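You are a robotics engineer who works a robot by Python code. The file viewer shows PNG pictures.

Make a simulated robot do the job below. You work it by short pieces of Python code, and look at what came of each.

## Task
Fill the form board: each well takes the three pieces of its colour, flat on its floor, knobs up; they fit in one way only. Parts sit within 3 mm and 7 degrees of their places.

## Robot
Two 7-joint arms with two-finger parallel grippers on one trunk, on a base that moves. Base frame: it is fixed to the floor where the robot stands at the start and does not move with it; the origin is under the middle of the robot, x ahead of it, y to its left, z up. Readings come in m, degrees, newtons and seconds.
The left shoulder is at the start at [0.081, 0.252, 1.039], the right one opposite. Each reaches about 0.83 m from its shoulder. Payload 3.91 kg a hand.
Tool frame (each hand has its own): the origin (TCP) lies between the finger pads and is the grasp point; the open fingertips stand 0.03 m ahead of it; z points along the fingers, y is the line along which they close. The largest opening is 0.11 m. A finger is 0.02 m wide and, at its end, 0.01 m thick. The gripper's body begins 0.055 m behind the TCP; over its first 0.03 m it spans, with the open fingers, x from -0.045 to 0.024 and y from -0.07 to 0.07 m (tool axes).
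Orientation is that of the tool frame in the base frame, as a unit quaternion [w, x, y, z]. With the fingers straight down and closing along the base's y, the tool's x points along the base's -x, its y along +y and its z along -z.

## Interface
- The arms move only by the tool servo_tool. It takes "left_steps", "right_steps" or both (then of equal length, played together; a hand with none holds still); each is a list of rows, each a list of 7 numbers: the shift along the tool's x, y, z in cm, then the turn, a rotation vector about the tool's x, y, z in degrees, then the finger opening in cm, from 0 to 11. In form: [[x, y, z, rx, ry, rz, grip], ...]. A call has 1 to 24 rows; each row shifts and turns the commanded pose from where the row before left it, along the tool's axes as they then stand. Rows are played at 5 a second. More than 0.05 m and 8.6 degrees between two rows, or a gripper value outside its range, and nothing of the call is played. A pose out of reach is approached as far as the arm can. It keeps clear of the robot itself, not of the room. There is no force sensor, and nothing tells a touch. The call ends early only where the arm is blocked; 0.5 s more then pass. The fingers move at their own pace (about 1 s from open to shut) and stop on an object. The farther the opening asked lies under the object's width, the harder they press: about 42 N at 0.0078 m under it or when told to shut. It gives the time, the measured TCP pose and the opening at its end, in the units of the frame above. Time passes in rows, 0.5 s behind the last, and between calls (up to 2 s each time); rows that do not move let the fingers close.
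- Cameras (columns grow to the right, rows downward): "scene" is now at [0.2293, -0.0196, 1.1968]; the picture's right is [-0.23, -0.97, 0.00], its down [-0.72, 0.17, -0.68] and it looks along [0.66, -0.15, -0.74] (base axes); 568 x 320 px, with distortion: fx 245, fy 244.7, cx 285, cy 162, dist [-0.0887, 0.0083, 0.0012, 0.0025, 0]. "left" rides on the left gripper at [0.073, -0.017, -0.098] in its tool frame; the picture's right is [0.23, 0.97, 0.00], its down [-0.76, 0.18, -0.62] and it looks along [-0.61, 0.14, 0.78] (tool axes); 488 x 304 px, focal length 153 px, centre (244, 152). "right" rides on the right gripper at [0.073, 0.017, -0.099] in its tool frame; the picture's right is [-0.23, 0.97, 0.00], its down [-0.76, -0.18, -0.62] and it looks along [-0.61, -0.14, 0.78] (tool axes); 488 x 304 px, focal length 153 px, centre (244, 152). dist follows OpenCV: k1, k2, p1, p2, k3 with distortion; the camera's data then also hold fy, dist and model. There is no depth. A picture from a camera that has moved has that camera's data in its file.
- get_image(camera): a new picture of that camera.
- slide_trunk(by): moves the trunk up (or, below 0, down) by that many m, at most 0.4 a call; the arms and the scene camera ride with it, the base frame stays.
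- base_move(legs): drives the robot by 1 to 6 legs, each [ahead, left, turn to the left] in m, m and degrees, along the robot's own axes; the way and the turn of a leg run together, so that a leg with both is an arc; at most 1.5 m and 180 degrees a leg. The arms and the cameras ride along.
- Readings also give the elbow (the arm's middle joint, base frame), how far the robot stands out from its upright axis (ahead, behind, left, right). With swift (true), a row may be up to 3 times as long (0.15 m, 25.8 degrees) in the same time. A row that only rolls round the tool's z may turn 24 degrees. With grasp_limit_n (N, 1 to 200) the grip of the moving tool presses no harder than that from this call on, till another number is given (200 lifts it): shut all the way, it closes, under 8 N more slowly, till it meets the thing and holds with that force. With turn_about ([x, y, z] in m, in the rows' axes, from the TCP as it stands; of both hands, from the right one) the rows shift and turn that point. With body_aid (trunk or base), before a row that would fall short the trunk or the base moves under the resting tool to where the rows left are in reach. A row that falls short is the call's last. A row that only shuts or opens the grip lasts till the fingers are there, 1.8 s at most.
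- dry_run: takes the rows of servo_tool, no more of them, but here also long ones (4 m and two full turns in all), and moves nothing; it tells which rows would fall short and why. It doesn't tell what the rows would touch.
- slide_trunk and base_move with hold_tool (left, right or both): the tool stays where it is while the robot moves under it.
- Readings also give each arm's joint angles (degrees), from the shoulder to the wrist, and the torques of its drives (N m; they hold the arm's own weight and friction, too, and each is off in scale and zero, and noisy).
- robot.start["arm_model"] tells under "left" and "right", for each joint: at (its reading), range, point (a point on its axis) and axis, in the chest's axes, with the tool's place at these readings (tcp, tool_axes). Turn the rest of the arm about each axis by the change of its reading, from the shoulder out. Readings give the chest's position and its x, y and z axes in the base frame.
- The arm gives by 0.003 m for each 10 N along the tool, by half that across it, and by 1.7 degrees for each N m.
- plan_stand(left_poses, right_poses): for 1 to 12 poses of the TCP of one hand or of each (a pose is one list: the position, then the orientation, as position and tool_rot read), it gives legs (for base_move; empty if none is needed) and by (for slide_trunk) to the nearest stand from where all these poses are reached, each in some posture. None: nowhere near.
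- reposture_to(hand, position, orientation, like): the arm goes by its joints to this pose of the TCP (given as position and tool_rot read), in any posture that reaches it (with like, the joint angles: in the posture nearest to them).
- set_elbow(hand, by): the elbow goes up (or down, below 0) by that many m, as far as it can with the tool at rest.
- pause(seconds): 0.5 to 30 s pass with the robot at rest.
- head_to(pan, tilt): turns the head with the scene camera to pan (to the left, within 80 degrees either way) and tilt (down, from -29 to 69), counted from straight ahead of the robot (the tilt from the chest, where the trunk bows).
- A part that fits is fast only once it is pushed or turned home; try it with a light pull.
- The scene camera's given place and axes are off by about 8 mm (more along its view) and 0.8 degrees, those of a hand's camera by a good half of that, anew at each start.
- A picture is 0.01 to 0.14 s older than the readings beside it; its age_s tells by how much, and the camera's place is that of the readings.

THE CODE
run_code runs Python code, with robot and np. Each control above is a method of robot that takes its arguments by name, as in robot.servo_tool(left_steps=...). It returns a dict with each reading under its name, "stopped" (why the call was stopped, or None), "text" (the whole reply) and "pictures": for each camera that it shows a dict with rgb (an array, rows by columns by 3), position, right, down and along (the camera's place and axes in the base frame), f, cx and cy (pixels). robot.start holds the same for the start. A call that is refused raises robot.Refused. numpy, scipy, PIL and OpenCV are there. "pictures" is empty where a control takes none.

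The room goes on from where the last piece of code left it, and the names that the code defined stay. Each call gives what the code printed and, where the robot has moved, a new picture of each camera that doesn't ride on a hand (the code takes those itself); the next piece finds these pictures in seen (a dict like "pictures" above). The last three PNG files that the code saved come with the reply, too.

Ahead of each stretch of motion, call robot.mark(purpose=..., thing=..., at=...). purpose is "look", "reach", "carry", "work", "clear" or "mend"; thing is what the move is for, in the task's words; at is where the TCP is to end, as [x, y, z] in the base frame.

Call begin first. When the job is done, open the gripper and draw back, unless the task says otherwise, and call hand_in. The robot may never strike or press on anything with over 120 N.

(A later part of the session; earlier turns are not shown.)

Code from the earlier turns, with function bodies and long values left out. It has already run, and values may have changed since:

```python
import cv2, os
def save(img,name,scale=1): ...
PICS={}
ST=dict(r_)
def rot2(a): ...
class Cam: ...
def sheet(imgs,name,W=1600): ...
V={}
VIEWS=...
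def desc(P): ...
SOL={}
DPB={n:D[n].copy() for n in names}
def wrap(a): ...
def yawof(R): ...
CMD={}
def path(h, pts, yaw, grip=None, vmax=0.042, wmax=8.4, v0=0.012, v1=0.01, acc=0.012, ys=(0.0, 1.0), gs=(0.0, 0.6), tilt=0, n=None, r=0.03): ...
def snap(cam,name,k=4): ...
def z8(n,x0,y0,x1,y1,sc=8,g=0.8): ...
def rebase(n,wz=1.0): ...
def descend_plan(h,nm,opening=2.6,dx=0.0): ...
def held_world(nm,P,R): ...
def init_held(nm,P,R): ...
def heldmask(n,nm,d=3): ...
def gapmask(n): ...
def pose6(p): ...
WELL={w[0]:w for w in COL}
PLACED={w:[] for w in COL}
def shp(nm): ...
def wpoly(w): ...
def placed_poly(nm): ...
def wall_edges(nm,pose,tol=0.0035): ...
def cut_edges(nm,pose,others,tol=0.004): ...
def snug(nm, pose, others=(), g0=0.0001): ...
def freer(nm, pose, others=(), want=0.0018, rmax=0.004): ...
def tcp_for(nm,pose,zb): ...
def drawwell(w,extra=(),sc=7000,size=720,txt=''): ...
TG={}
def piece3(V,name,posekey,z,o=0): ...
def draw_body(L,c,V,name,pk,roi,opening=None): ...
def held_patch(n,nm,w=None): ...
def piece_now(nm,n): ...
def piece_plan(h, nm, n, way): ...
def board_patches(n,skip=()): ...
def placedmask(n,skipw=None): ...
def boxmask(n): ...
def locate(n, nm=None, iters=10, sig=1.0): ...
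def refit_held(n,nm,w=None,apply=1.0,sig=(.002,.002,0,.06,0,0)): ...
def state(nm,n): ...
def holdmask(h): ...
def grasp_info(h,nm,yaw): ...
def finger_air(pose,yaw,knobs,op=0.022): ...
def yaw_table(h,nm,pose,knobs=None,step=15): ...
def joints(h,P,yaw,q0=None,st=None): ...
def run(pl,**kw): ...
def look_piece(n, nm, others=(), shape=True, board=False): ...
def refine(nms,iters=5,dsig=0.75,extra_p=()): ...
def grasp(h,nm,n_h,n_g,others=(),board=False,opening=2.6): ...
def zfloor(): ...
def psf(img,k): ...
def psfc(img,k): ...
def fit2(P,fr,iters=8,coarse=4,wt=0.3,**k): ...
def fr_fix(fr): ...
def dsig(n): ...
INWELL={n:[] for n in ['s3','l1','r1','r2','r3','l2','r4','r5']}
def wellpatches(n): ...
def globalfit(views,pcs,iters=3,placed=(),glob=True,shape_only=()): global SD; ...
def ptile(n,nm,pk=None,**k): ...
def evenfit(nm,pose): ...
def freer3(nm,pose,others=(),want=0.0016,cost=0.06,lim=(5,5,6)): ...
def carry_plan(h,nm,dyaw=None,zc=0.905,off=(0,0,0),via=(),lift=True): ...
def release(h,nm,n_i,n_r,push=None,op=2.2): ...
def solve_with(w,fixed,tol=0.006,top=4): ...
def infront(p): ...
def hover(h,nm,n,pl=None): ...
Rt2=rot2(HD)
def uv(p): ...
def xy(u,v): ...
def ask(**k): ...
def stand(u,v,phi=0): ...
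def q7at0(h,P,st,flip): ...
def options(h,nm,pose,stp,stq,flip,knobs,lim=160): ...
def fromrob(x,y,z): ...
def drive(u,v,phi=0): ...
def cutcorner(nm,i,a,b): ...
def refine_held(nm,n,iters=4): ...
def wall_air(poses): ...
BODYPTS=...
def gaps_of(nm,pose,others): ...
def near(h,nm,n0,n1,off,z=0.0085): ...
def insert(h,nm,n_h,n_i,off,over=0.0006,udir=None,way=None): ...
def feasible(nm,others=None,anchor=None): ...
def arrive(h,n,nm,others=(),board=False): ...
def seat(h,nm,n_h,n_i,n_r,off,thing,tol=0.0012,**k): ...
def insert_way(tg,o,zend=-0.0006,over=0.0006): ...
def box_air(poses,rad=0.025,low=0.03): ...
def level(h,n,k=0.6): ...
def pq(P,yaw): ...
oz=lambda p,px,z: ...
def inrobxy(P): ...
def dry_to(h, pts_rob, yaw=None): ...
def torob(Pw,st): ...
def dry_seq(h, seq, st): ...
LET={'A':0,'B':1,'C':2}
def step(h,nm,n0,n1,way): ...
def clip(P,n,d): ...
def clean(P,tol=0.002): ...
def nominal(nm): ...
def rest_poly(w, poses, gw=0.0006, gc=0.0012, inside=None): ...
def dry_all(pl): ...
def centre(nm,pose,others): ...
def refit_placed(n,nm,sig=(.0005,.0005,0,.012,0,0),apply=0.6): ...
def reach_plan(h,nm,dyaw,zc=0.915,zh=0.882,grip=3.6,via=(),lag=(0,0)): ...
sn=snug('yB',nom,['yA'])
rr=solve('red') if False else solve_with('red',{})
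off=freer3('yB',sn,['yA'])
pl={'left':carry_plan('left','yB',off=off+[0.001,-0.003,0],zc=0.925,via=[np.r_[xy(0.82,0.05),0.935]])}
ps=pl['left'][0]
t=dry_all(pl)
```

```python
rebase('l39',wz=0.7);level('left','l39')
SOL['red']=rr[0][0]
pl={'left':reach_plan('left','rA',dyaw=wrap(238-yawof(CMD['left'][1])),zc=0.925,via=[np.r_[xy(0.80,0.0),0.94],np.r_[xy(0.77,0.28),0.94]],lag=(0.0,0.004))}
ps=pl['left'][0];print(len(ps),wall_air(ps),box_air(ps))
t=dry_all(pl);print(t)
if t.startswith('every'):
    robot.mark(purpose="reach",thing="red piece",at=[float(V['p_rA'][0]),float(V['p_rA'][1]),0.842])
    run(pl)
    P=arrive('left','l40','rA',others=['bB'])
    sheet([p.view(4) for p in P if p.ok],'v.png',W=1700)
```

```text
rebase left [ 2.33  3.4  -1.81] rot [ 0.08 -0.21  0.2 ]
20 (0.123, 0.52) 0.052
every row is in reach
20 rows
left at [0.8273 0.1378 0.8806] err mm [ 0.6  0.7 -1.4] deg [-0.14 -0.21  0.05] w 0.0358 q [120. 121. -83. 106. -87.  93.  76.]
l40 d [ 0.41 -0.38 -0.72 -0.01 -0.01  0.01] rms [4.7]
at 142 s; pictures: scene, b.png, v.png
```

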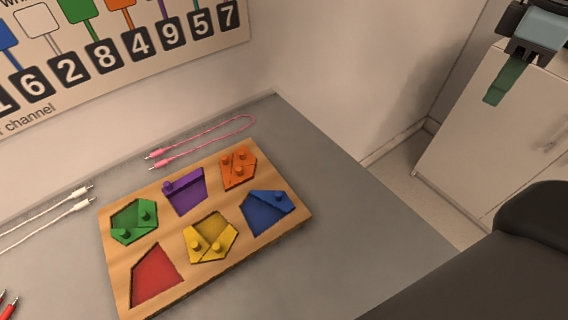

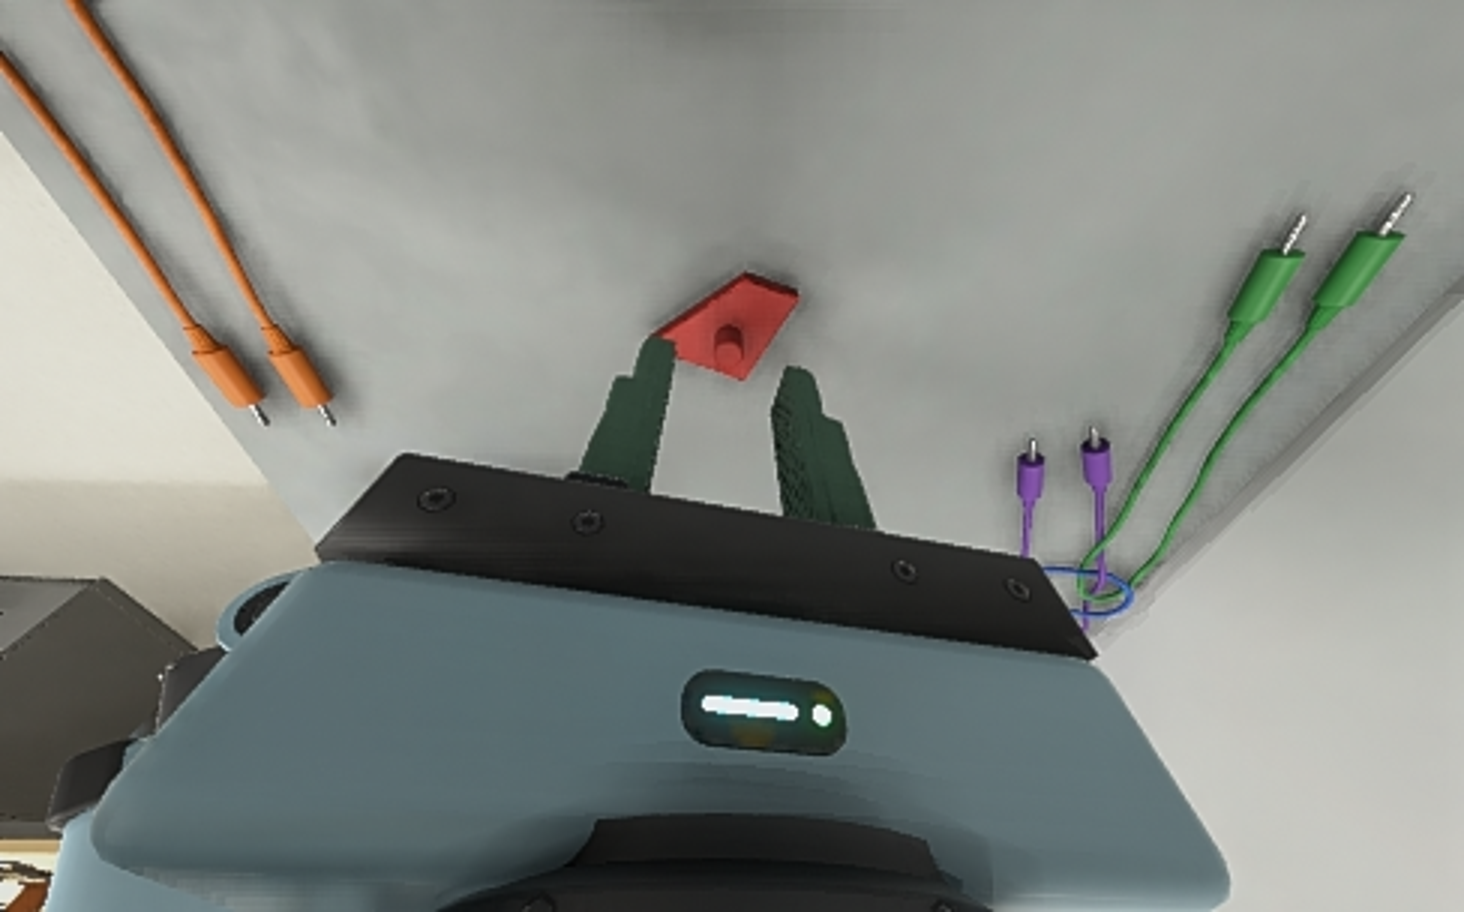

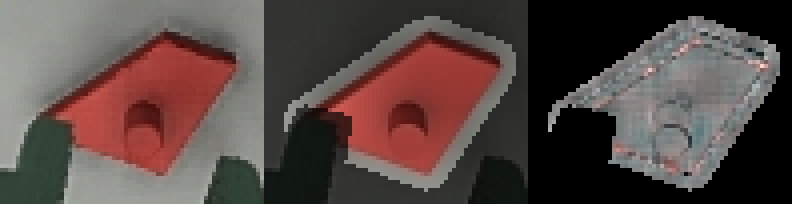

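```python
P=refine(['rA'])
im=grasp('left','rA','l40','l41')
refine_held('rA','l41')
p0=SOL['red'][0]+[0.003,0,0]
nom=evenfit('rA',p0);sn=snug('rA',nom,[])
print('snug-nom',((sn-nom)*[1e3,1e3,57.3]).round(2),'gaps nom',(np.sort(gaps_of('rA',nom,[]))[:6]*1e3).round(2),'gaps snug',(np.sort(gaps_of('rA',sn,[]))[:6]*1e3).round(2))
nC=evenfit('rC',SOL['red'][2])
sheet([im,z8('l41',180,60,320,170,5),drawwell('red',[('rA',nom,(255,0,0)),('rC',nC,(0,150,0))])],'v.png',W=1700)
```

```text
rA <127> 49.3 <55> 44.5 <98> 41.8 <79> 22.6  A=1365 [0.8267 0.1331]
rebase left [ 0.38 -0.42 -2.01] rot [-0.18 -0.2   0.05]
left at [0.8273 0.1329 0.8413] err mm [ 0.6 -0.2 -0.5] deg [-0.1  -0.06 -0.16] w 0.0109 q [118. 122. -89. 107. -88.  86.  77.]
at grip: tcp-cmd [ 0.  -0.   0.1] seen []
held [  0.     0.    -0.1  122.14   0.     0.  ] -> [ -1.42  -0.14  -0.1  122.13   0.     0.  ] sd [0.04 0.05 0.   0.1  0.   0.  ] rms 4.4
held [ -1.42  -0.14  -0.1  122.13   0.     0.  ] -> [ -1.43  -0.14  -0.1  122.1    0.     0.  ] sd [0.04 0.05 0.   0.1  0.   0.  ] rms 4.4
rA <127> 49.2 <55> 44.5 <98> 41.8 <79> 22.6  A=1364 [ -1.44  -0.13  -0.1  122.1    0.     0.  ]
rA g=0.80 [(42, 0.8, 0.8), (23, 0.8, 0.8)]
snug-nom [ 0.93 -1.26 -0.  ] gaps nom [ 1.1   1.1   1.1   1.1  15.53 21.09] gaps snug [ 0.1   0.1   0.1   0.11 16.95 21.4 ]
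rC g=0.80 [(53, 0.79, 0.81), (32, 0.84, 0.76)]
at 144 s; pictures: scene, v.png
```

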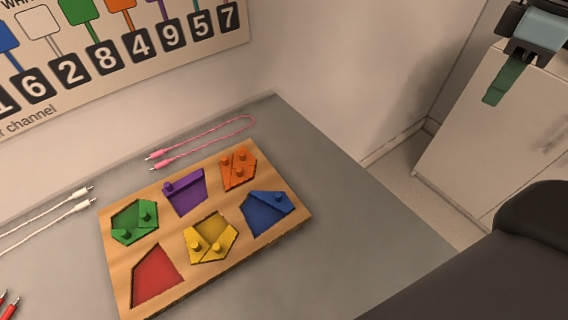

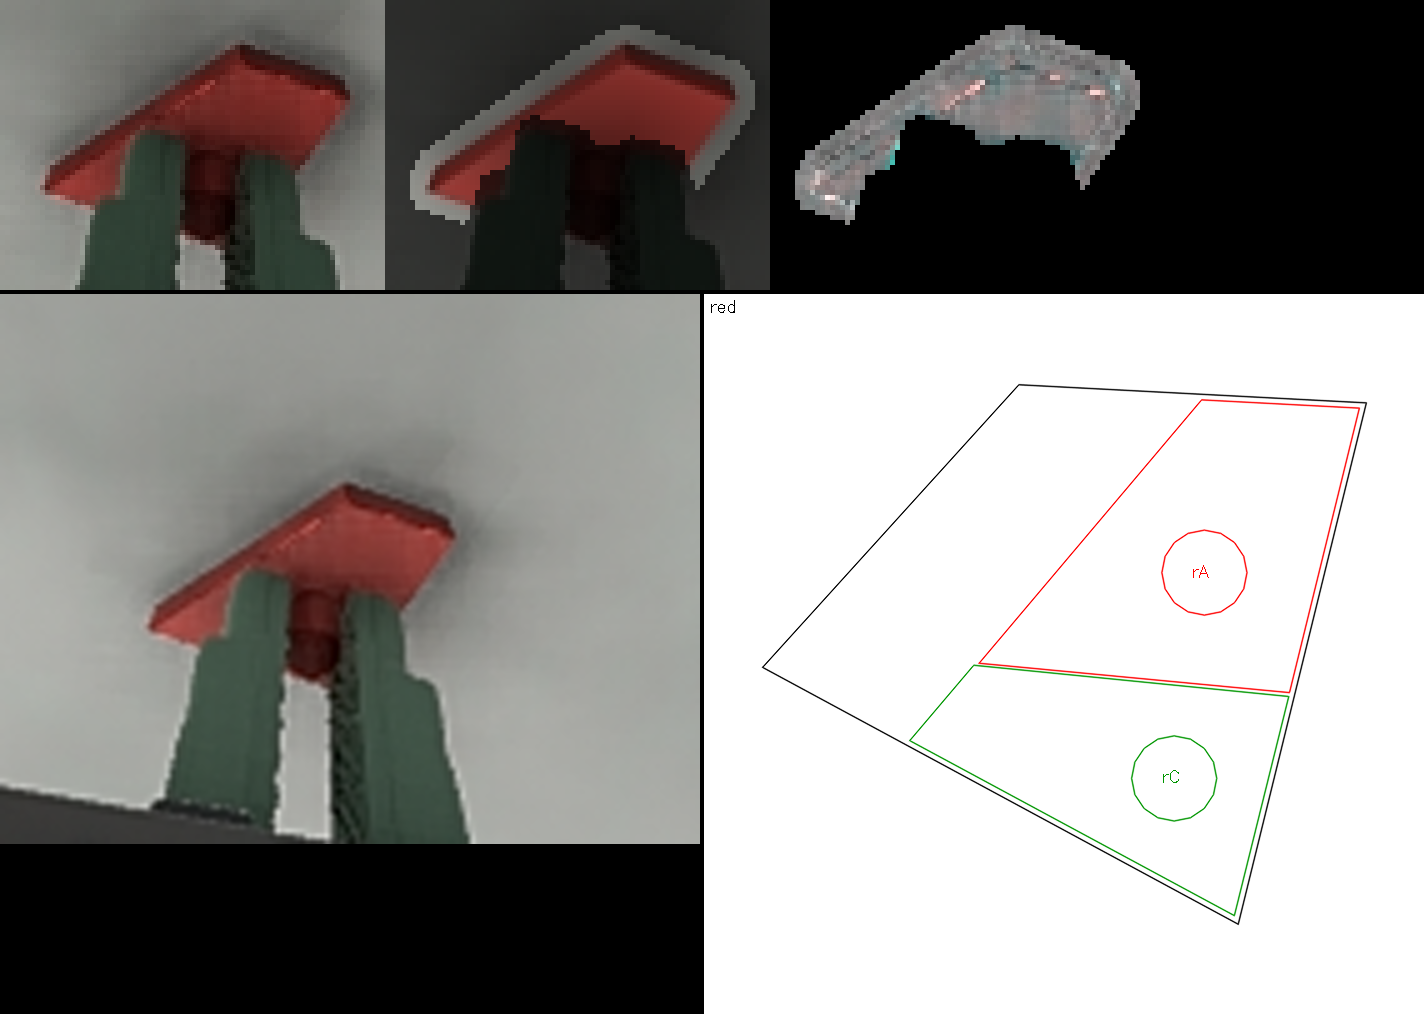

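```python
TG['rA']=sn;off=freer3('rA',sn,[])
rebase('l41',wz=0.7)
pl={'left':carry_plan('left','rA',off=off+[0.0,-0.003,0],zc=0.93,via=[np.r_[xy(0.77,0.28),0.945],np.r_[xy(0.80,0.03),0.94]])}
ps=pl['left'][0];print(len(ps),wall_air(ps),box_air(ps,rad=0.04,low=0.043),yawof(ps[-1][1]),finger_air(sn,yawof(ps[-1][1]),[V['p_w'+o][:2] for o in sum(PLACED.values(),[])]))
t=dry_all(pl);print(t)
if t.startswith('every'):
    robot.mark(purpose="carry",thing="red piece",at=[float(TG['rA'][0]),float(TG['rA'][1]),0.853])
    P=hover('left','rA','l42',pl)
```

```text
rA entry offset [-1.51  2.02] -0.0 air along the way [1.69, 1.06, 0.58, 0.1]
rebase left [ 0.  -0.   0.1] rot [-0.12 -0.06 -0.19]
20 (0.108, 0.523) 0.038 -177.21399436118915 0.03289834845082993
every row is in reach
20 rows
left at [ 0.6472 -0.4343  0.8701] err mm [1.  1.1 0.2] deg [0.   0.   0.19] w 0.0109 q [122.  30. -84. 125. -88.  95. 131.]
l42 d [ 1.14  0.06  0.58  0.16  0.02 -0.02] sd [0.08 0.06 0.07 0.02 0.02 0.01] rms ['g5.2', 'p5.4', 'o7.3', 'r7.7', 'y6.1', 'b5.5', 'b4.9']
held [ -1.44  -0.13  -0.1  122.1    0.     0.  ] -> [ -1.66  -0.44  -0.1  121.98   0.     0.  ] sd [0.07 0.08 0.   0.19 0.   0.  ] rms 6.2
rA from target mm [-0.44 -0.17] deg 0.16 above floor 16.86 tilt [-0.   -0.14] gaps [-0.21 -0.09  0.48  0.53 16.58] tcp-cmd [1.07 0.7  0.86]
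at 148 s; pictures: scene, v.png, b.png
```

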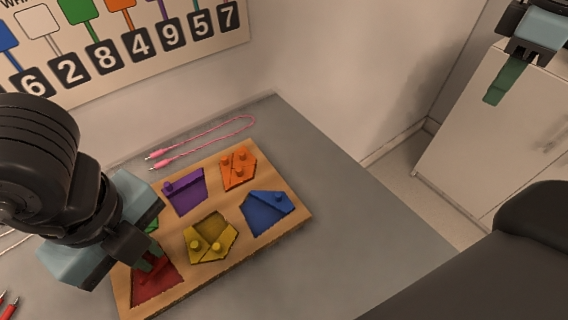

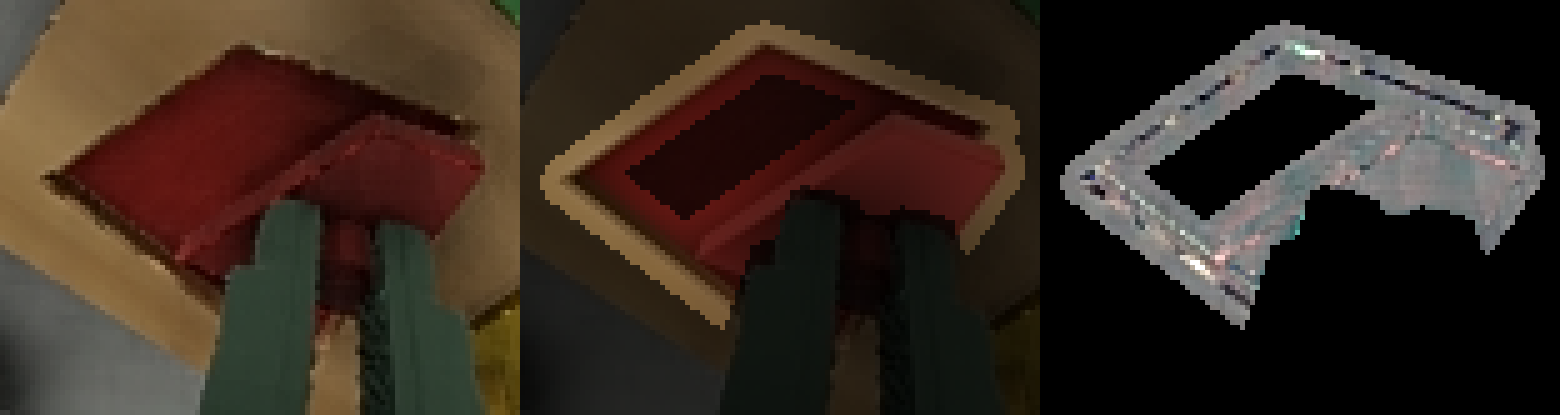

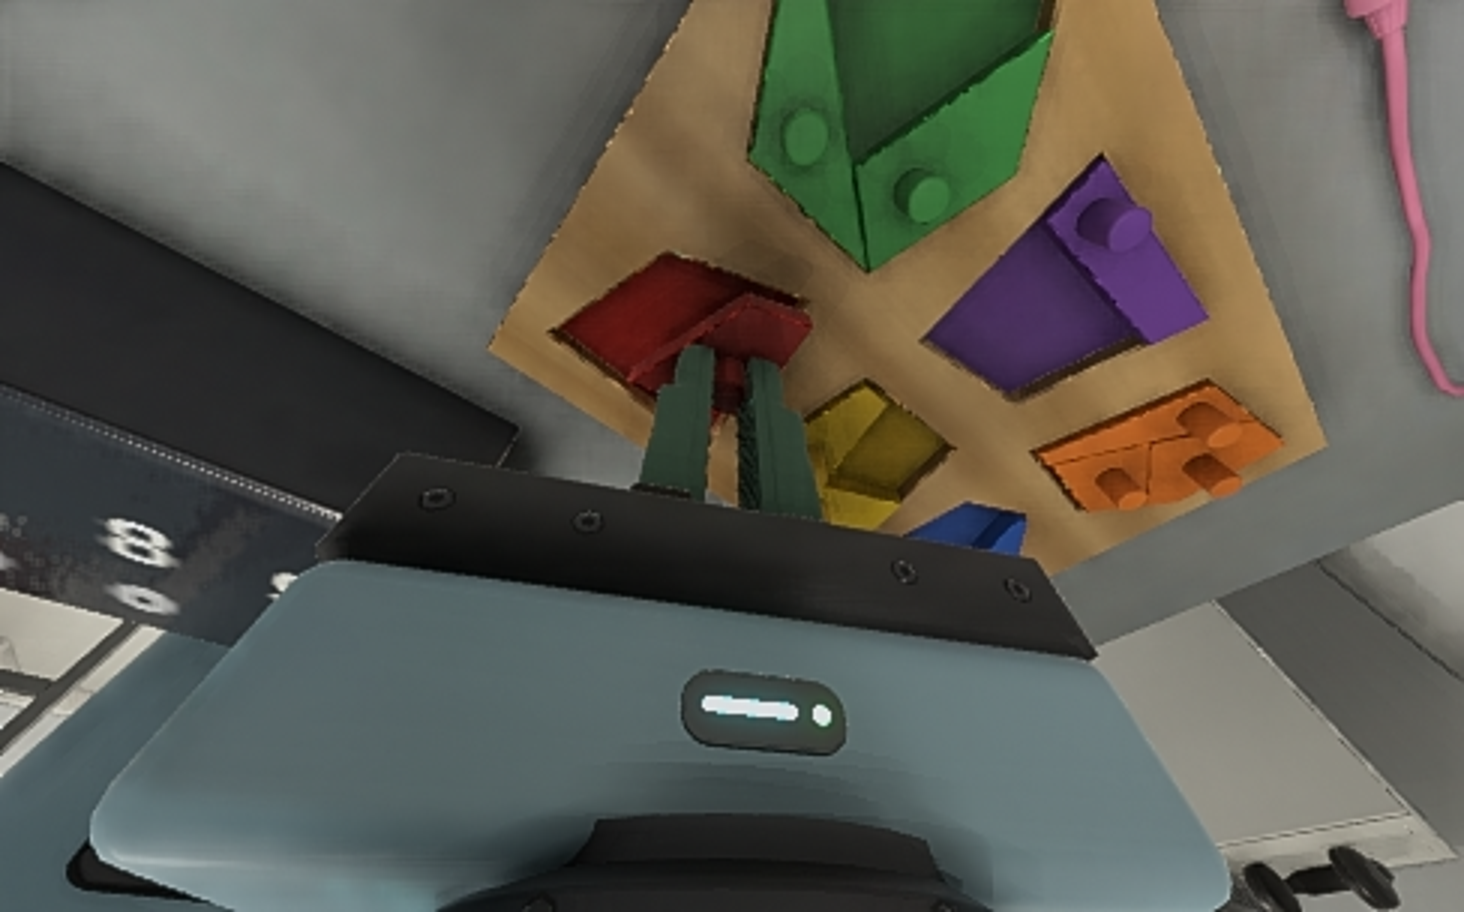

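```python
ok=seat('left','rA','l42','l43','l44',off,'red piece')
```

```text
left at [ 0.6477 -0.4341  0.854 ] err mm [0.7 1.6 1.6] deg [0.23 0.12 0.01] w 0.0109 q [121.  30. -86. 125. -90.  94. 131.]
l43 d [-0.23 -0.13  1.64  0.14 -0.02 -0.02] sd [0.08 0.06 0.06 0.02 0.02 0.01] rms ['g5.2', 'p5.4', 'o7.5', 'r7.5', 'y6.3', 'b7.5', 'b4.3']
held [ -1.44  -0.13  -0.1  122.1    0.     0.  ] -> [ -0.96  -0.45  -0.1  122.64   0.     0.  ] sd [0.06 0.11 0.   0.24 0.   0.  ] rms 5.9
rA from target mm [ 0.12 -0.14] deg -0.23 above floor 0.97 tilt [ 0.05 -0.38] gaps [-0.12 -0.03  0.05  0.07 17.21] tcp-cmd [0.87 0.87 2.43]
left at [ 0.648  -0.4349  0.8534] err mm [1.  0.8 1. ] deg [-0.11 -0.23  0.01] w 0.0221 q [121.  30. -86. 125. -91.  94. 131.]
l44 d [ 0.28 -0.95 -0.83  0.12 -0.02 -0.02] sd [0.07 0.05 0.06 0.02 0.02 0.01] rms ['g5.5', 'p5.1', 'o7.9', 'r6.8', 'y6.3', 'b7.1', 'b4.5']
let go: moved [-0.02  0.03  0.    0.25  0.    0.  ] from target [ 0.1  -0.11] 0.02 gaps [-0.   -0.    0.01  0.03 17.08 21.41] tcp moved [ 0.3 -0.7 -0.9]
at 151 s; pictures: scene, v.png
```

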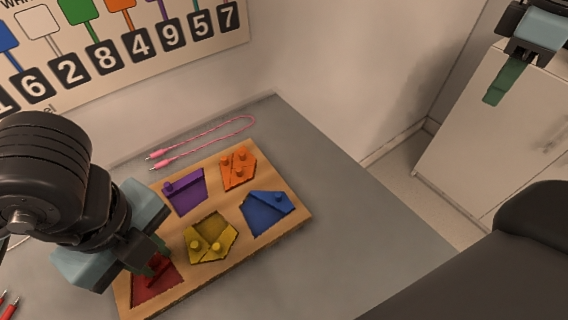

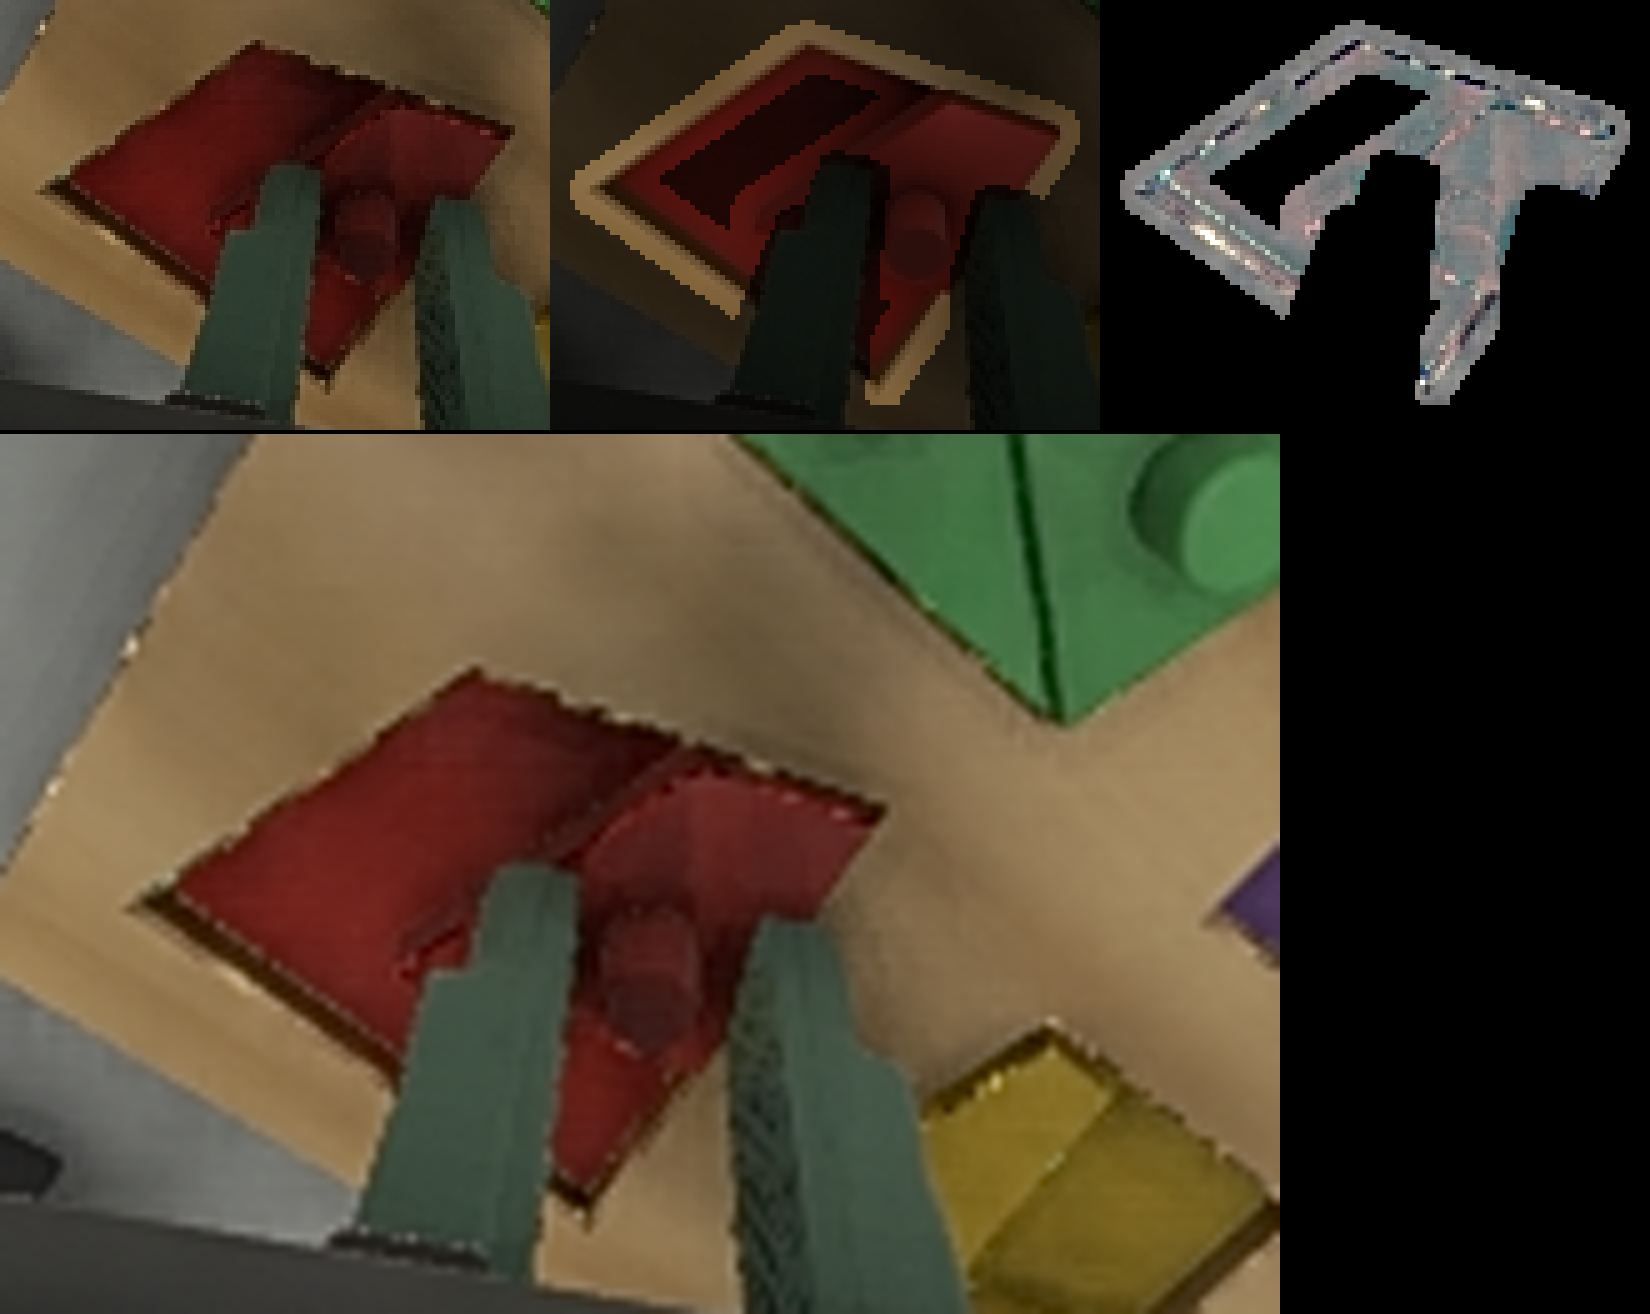

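```python
print(BODYPTS)
print({k:(v['range'],v['at']) for k,v in enumerate(robot.start['arm_model']['left']['joints'])} if 'joints' in robot.start['arm_model']['left'] else robot.start['arm_model']['left'])
def orth(n,u0,u1,v0,v1,z=0.799,s=2000):
    U,Vv=np.meshgrid(np.arange(u1,u0,-1/s),np.arange(v1,v0,-1/s),indexing='ij')
    X=np.c_[np.c_[U.ravel(),Vv.ravel()]@Rt2.T,np.full(U.size,z)]
    c=Cam(n,V);q=c(X).astype(np.float32);q[((X-c.pos)@c.R[:,2])<0.01]=-10
    im=cv2.remap(PICS[n]['rgb'],q[:,0].reshape(U.shape),q[:,1].reshape(U.shape),cv2.INTER_CUBIC).copy()
    for u in np.arange(np.ceil(u0*50)/50,u1,0.02):
        y=int((u1-u)*s);cv2.line(im,(0,y),(12,y),(255,255,255));cv2.putText(im,'%.2f'%u,(14,y+4),0,0.35,(255,255,0),1)
    for v in np.arange(np.ceil(v0*20)/20,v1,0.05):
        x=int((v1-v)*s);cv2.line(im,(x,0),(x,12),(255,255,255));cv2.putText(im,'%.2f'%v,(x-12,24),0,0.35,(255,255,0),1)
    return im
print(np.allclose(xy(0.9,0.5),np.array([0.9,0.5])@Rt2.T), 'd_l34' in V)
sheet([orth('l34',0.74,1.08,0.5,1.15,s=2400),orth('l40',0.9,1.08,0.1,0.75,s=2400)],'v.png',W=1700)
```

```text
[[ 0.1    0.035]
 [ 0.1   -0.035]
 [-0.05   0.03 ]
 [-0.05  -0.03 ]
 [-0.026  0.075]
 [-0.026 -0.075]
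 [ 0.026  0.075]
 [ 0.026 -0.075]]
{'at': [139.67, 12.93, -69.29, 83.63, -75.68, 115.16, -103.19], 'range': [[-66.0, 170.0], [-23.0, 147.0], [-147.0, 147.0], [2.0, 144.0], [-164.0, 164.0], [-115.0, 115.0], [-172.0, 172.0]], 'point': [[0.02, 0.182, 0.0], [0.02, 0.252, 0.0], [0.083, 0.2743, 0.0742], [0.2259, 0.2991, 0.2589], [0.2389, 0.2222, 0.3258], [0.2257, 0.0381, 0.4237], [0.2562, 0.0381, 0.3779]], 'axis': [[0.0, -1.0, 0.0], [-0.7623, 0.0, 0.6472], [-0.6308, -0.2238, -0.743], [0.7643, -0.3447, -0.545], [0.0633, 0.8812, -0.4685], [0.8108, 0.2283, 0.5389], [-0.5536, 0.0, 0.8328]], 'slides': [False, False, False, False, False, False, False], 'tcp': [0.3309, 0.0381, 0.2655], 'tool_axes': [[-0.8328, -0.0001, -0.5536], [0.0, 1.0, 0.0], [0.5536, 0.0, -0.8328]]}
True True
at 151 s; pictures: v.png
```

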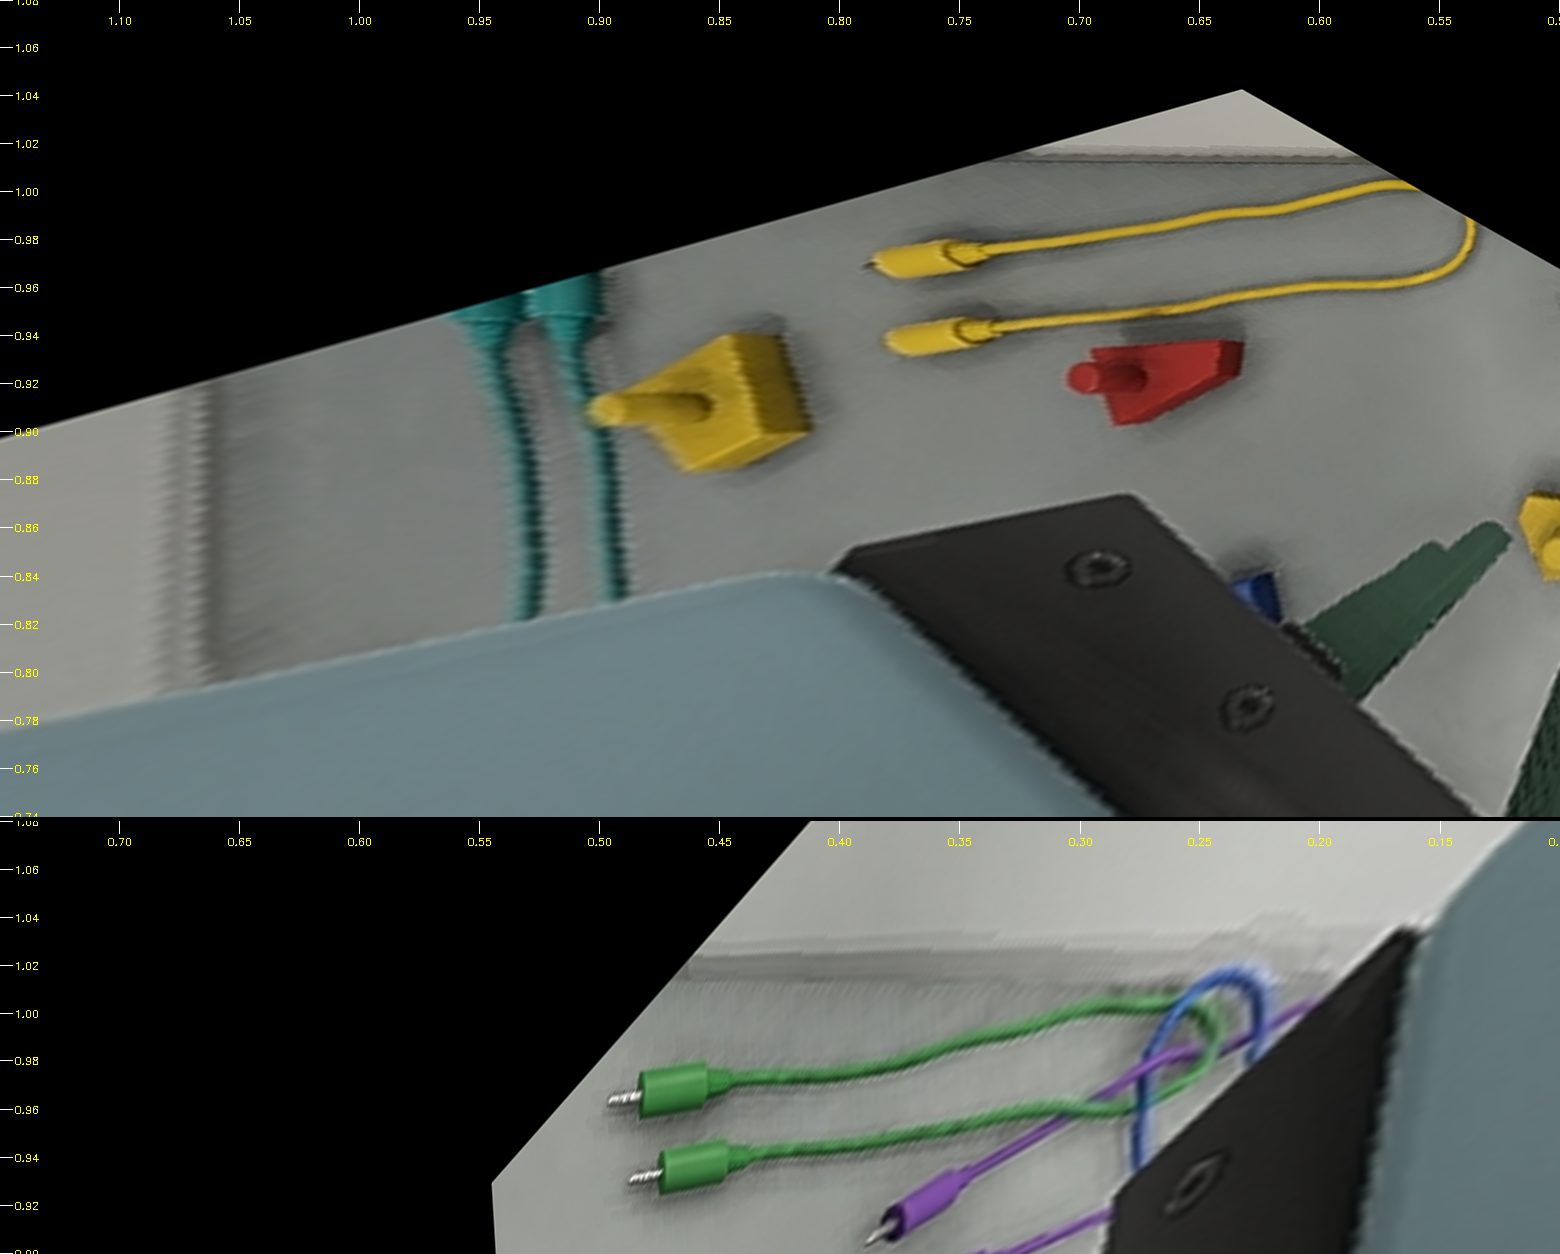

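```python
def wallim(n,u,v0,v1,z0,z1,s=1500):
    Z,Vv=np.meshgrid(np.arange(z1,z0,-1/s),np.arange(v1,v0,-1/s),indexing='ij')
    X=np.c_[np.c_[np.full(Z.size,u),Vv.ravel()]@Rt2.T,Z.ravel()]
    c=Cam(n,V);q=c(X).astype(np.float32);q[((X-c.pos)@c.R[:,2])<0.01]=-10
    return cv2.remap(PICS[n]['rgb'],q[:,0].reshape(Z.shape),q[:,1].reshape(Z.shape),cv2.INTER_CUBIC)
ims=[wallim(n,1.015,-0.55,0.15,0.85,1.1) for n in ('s0','s3','s6')]
sheet(ims,'v.png',W=1100)
for u in np.arange(0.99,1.06,0.005):
    a=[cv2.cvtColor(wallim(n,u,-0.40,-0.05,0.93,1.0),cv2.COLOR_RGB2GRAY).astype(float) for n in ('s0','s3','s6')]
    print(round(u,3),np.corrcoef([x.ravel() for x in a])[[0,0,1],[1,2,2]].round(3))
```

```text
0.99 [0.455 0.278 0.536]
0.995 [0.518 0.368 0.601]
1.0 [0.59  0.513 0.66 ]
1.005 [0.67  0.688 0.7  ]
1.01 [0.736 0.854 0.709]
1.015 [0.766 0.911 0.688]
1.02 [0.749 0.784 0.641]
1.025 [0.689 0.571 0.579]
1.03 [0.603 0.366 0.516]
1.035 [0.509 0.2   0.457]
1.04 [0.416 0.078 0.396]
1.045 [ 0.331 -0.008  0.341]
1.05 [ 0.264 -0.045  0.294]
1.055 [ 0.219 -0.033  0.253]
1.06 [0.194 0.017 0.214]
at 151 s; pictures: v.png
```

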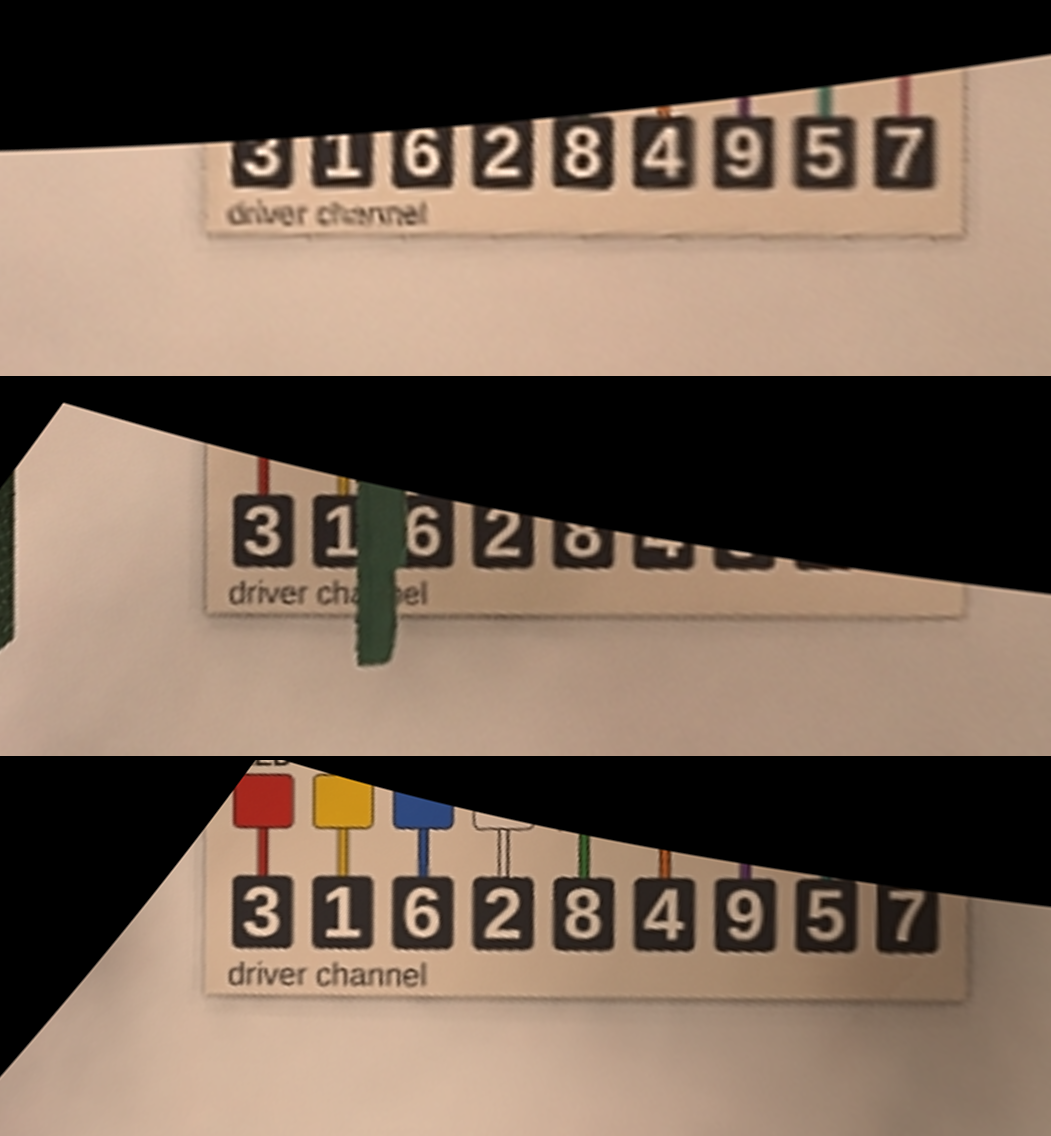

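```python
def wall_air(poses):
    U=np.array([uv(P+R@np.r_[b,-0.09]) for P,R in poses for b in BODYPTS]);return round(1.013-U[:,0].max(),3),round(1.063-U[:,1].max(),3)
def shoulder(st): return np.array(st[:2])+rot2(np.radians(st[2]))@[0.081,0.252]
def arc_pts(st,p_from,p_to,y0,y1,z=0.94,rmin=0.36):
    s=shoulder(st);a=uv(p_from)-s;b=uv(p_to)-s;a0,a1=np.arctan2(a[1],a[0]),np.arctan2(b[1],b[0]);out=[]
    for t in (0.33,0.66):
        an=a0+(a1-a0)*t;out.append((np.r_[xy(*(s+rmin*np.array([np.cos(an),np.sin(an)]))),z],y0+(y1-y0)*t))
    return out
def test(st,nm,yg,turn):
    p=V['p_'+nm][:2];t=SOL[WELL[nm[0]]][LET[nm[1]]][:2];y0=yawof(CMD['left'][1])%360+st[2]+11.8
    x,y,hd=ST['robot x, y, heading'];q=inrobxy(CMD['left'][0]);p0=xy(*(np.array(st[:2])+rot2(np.radians(st[2]))@q[:2]))
    seq=arc_pts(st,p0,p,y0,yg)+[(np.r_[p,0.925],yg),(np.r_[p,0.840],yg),(np.r_[p,0.925],yg)]+arc_pts(st,p,t,yg,yg+turn)+[(np.r_[t,0.925],yg+turn),(np.r_[t,0.852],yg+turn)]
    sh=yawof(CMD['left'][1])-yawof(CMD['left'][1])%360
    return dry_seq('left',[(a,b+sh) for a,b in seq],st)
SOL['green']=solve_with('green',{o:V['p_w'+o][[0,1,3]] for o in ('gA','gB')})[0][0]
SOL['red'][2]=nC
for nm in ('gC','rB','rC'): yaw_table('left',nm,SOL[WELL[nm[0]]][LET[nm[1]]])
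for st in [(0.36,0.06,-12),(0.36,0.075,-12),(0.355,0.07,-16),(0.355,0.085,-16),(0.355,0.10,-16)]:
    print(st,shoulder(st).round(3))
    for nm,yg,tn in [('gC',100,91),('rB',200,-19),('rC',12,170)]: print('  ',nm,test(st,nm,yg,tn))
```

```text
gC turn 89.9 now -177.4
-180:0.59/7  -165:0.59/10  -150:0.59/11  -135:0.65/9  -120:0.67/9  -105:0.42/12  -90:0.46/14  -75:0.59/9  -60:0.60/6  -45:0.62/8  -30:0.61/9  -15:0.57/7  0:0.44/7  15:0.60/10  30:0.66/11  45:0.57/9  60:0.57/9  75:0.57/12  90:0.57/14  105:0.57/9  120:0.57/6  135:0.78/8  150:0.58/9  165:0.58/7
rB turn -18.8 now -177.4
-180:0.78/16  -165:0.70/15  -150:0.57/17  -135:0.62/17  -120:0.52/15  -105:0.51/16  -90:0.56/21  -75:1.03/26  -60:6.30/28  -45:5.75/28  -30:4.87/24  -15:7.19/19  0:1.05/16  15:0.75/15  30:0.65/17  45:0.63/17  60:0.70/15  75:0.75/16  90:0.70/21  105:0.73/26  120:0.74/28  135:0.79/28  150:0.82/24  165:0.80/19
rC turn 170.0 now -177.4
-180:0.65/14  -165:0.75/13  -150:4.44/10  -135:1.88/5  -120:1.99/1  -105:2.50/2  -90:1.60/3  -75:2.11/2  -60:2.48/1  -45:0.60/6  -30:0.57/10  -15:0.58/13  0:0.57/14  15:0.68/13  30:0.88/10  45:0.94/5  60:1.02/1  75:1.13/2  90:1.14/3  105:1.15/2  120:0.73/1  135:0.69/6  150:0.72/10  165:0.60/13
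(0.36, 0.06, -12) [0.492 0.29 ]
   gC ok
   rB ok
   rC ok
(0.36, 0.075, -12) [0.492 0.305]
   gC ok
   rB ok
   rC ok
(0.355, 0.07, -16) [0.502 0.29 ]
   gC ok
   rB ok
   rC ok
(0.355, 0.085, -16) [0.502 0.305]
   gC ok
   rB ok
   rC ok
(0.355, 0.1, -16) [0.502 0.32 ]
   gC ok
   rB ok
   rC ok
at 151 s; pictures: scene
```

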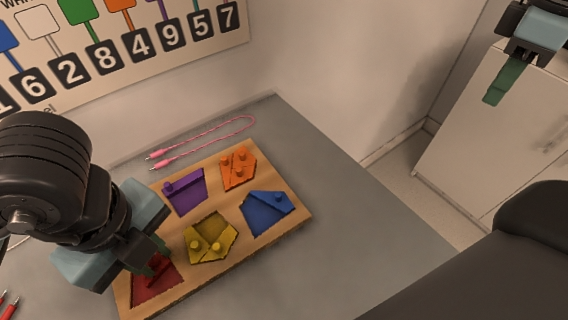

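```python
rebase('l44',wz=0.7);level('left','l44')
def lift(h,z=0.935,grip=None,dyaw=0,to=None):
    P0=CMD[h][0];pts=[np.r_[P0[:2],z]]+([np.r_[to,z]] if to is not None else [])
    return run({h:path(h,pts,dyaw,grip=grip,ys=(0.035,0.0),gs=(0.4,),r=0.025,v1=0.02)})
robot.mark(purpose="reach",thing="green piece",at=[float(V['p_gC'][0]),float(V['p_gC'][1]),0.842])
lift('left',0.935)
drive(0.36,0.075,-12)
print(uv(CMD['left'][0]),yawof(CMD['left'][1]))
```

```text
rebase left [1.17 0.17 1.53] rot [ 0.03 -0.17 -0.04]
4 rows
left at [ 0.648  -0.4348  0.936 ] err mm [-0.2  0.7  1. ] deg [-0.35  0.22  0.05] w 0.0221 q [128.  30. -78. 122. -79.  99. 130.]
base [0.3603 0.0709] -12.2 t 154.6
[0.761 0.078] -177.61394030064528
at 155 s; pictures: scene
```

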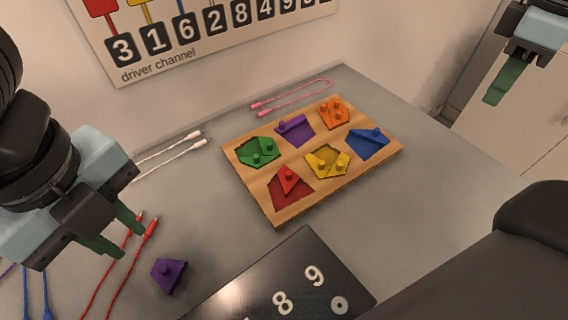

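```python
def W(u,v,z=0.935): return np.r_[xy(u,v),z]
pl={'left':reach_plan('left','gC',dyaw=wrap(92-yawof(CMD['left'][1])),zc=0.925,via=[W(0.82,0.30),W(0.76,0.56)],lag=(-0.002,0.002))}
ps=pl['left'][0];print(len(ps),wall_air(ps),box_air(ps))
t=dry_all(pl);print(t)
if t.startswith('every'):
    run(pl)
    snap('left','l45');save(PICS['l45']['rgb'],'b.png',3);sheet([ptile('l45','gC')],'v.png')
```

```text
22 (0.096, 0.209) 0.077
every row is in reach
22 rows
left at [0.8122 0.5293 0.8806] err mm [-3.5 -0.7 -1.4] deg [-0.32 -0.01  0.43] w 0.0358 q [ 121.  137.  -85.   89.  -88.   93. -101.]
at 159 s; pictures: scene, b.png, v.png
```

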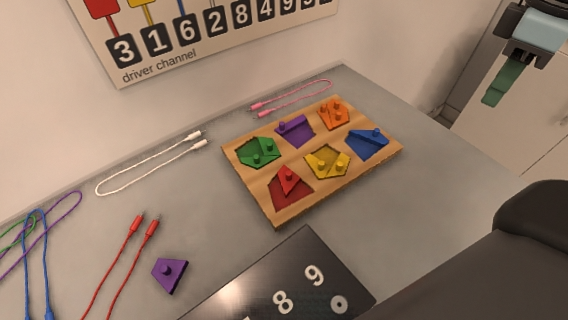

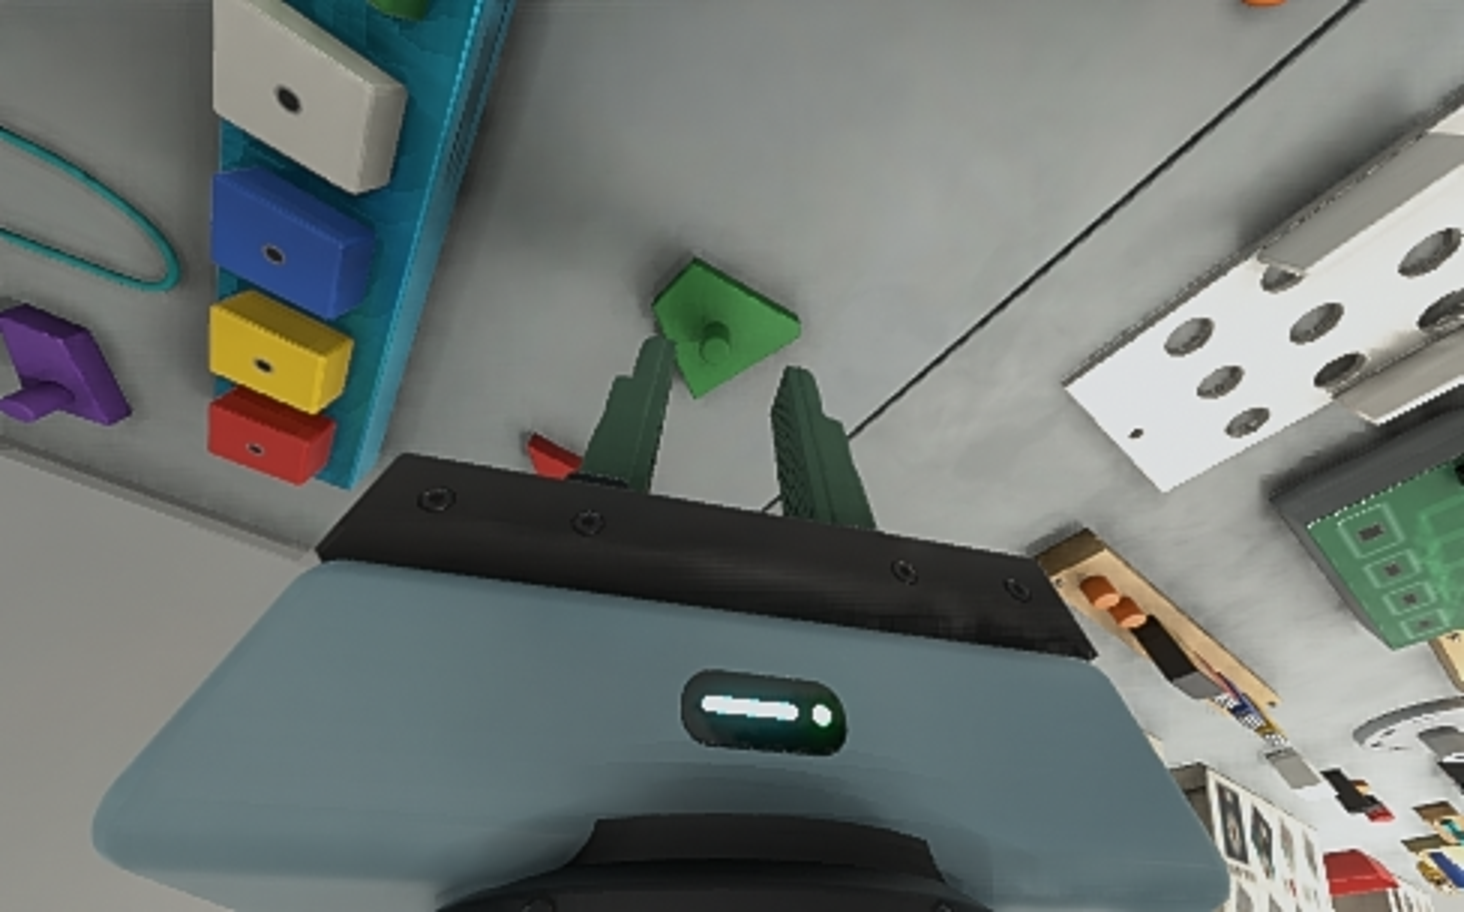

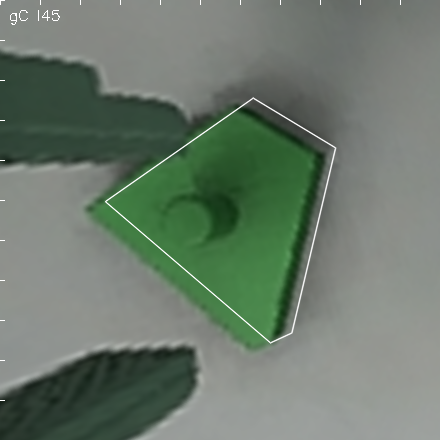

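```python
n='l45';h='left'
INWELL[n]=sum(PLACED.values(),[]);V['d_'+n][:3]+=[0.001,-0.004,0.0008];DPB[n][:3]=V['d_'+n][:3]
P=look_piece(n,'gC',[]);P=refine(['gC']);print([(p.n,round(float(p.rms),1)) for p in P if p.ok],pose6(V['d_l45']))
print(VIEWS['pC'],desc(V['s_pC']))
sheet([ptile(n,'gC'),ptile(n,'pC'),ptile(n,'rB')],'v.png',W=1700)
```

```text
l45 d [ 0.86 -0.91 -0.23 -0.04 -0.02 -0.01] rms [3.8]
gC <117> 5.7 <126> 47.4 <108> 23.8 <114> 44.9 <75> 53.9  A=1873 [0.8174 0.5276]
[('l28', 4.8), ('l22', 16.6), ('l29', 4.4), ('l45', 3.7)] [ 1.51 -5.19 -0.08 -0.03 -0.   -0.07]
['s0', 's1'] <94> 20.0 <96> 38.1 <106> 30.3 <63> 49.8  A=1052
at 159 s; pictures: v.png
```

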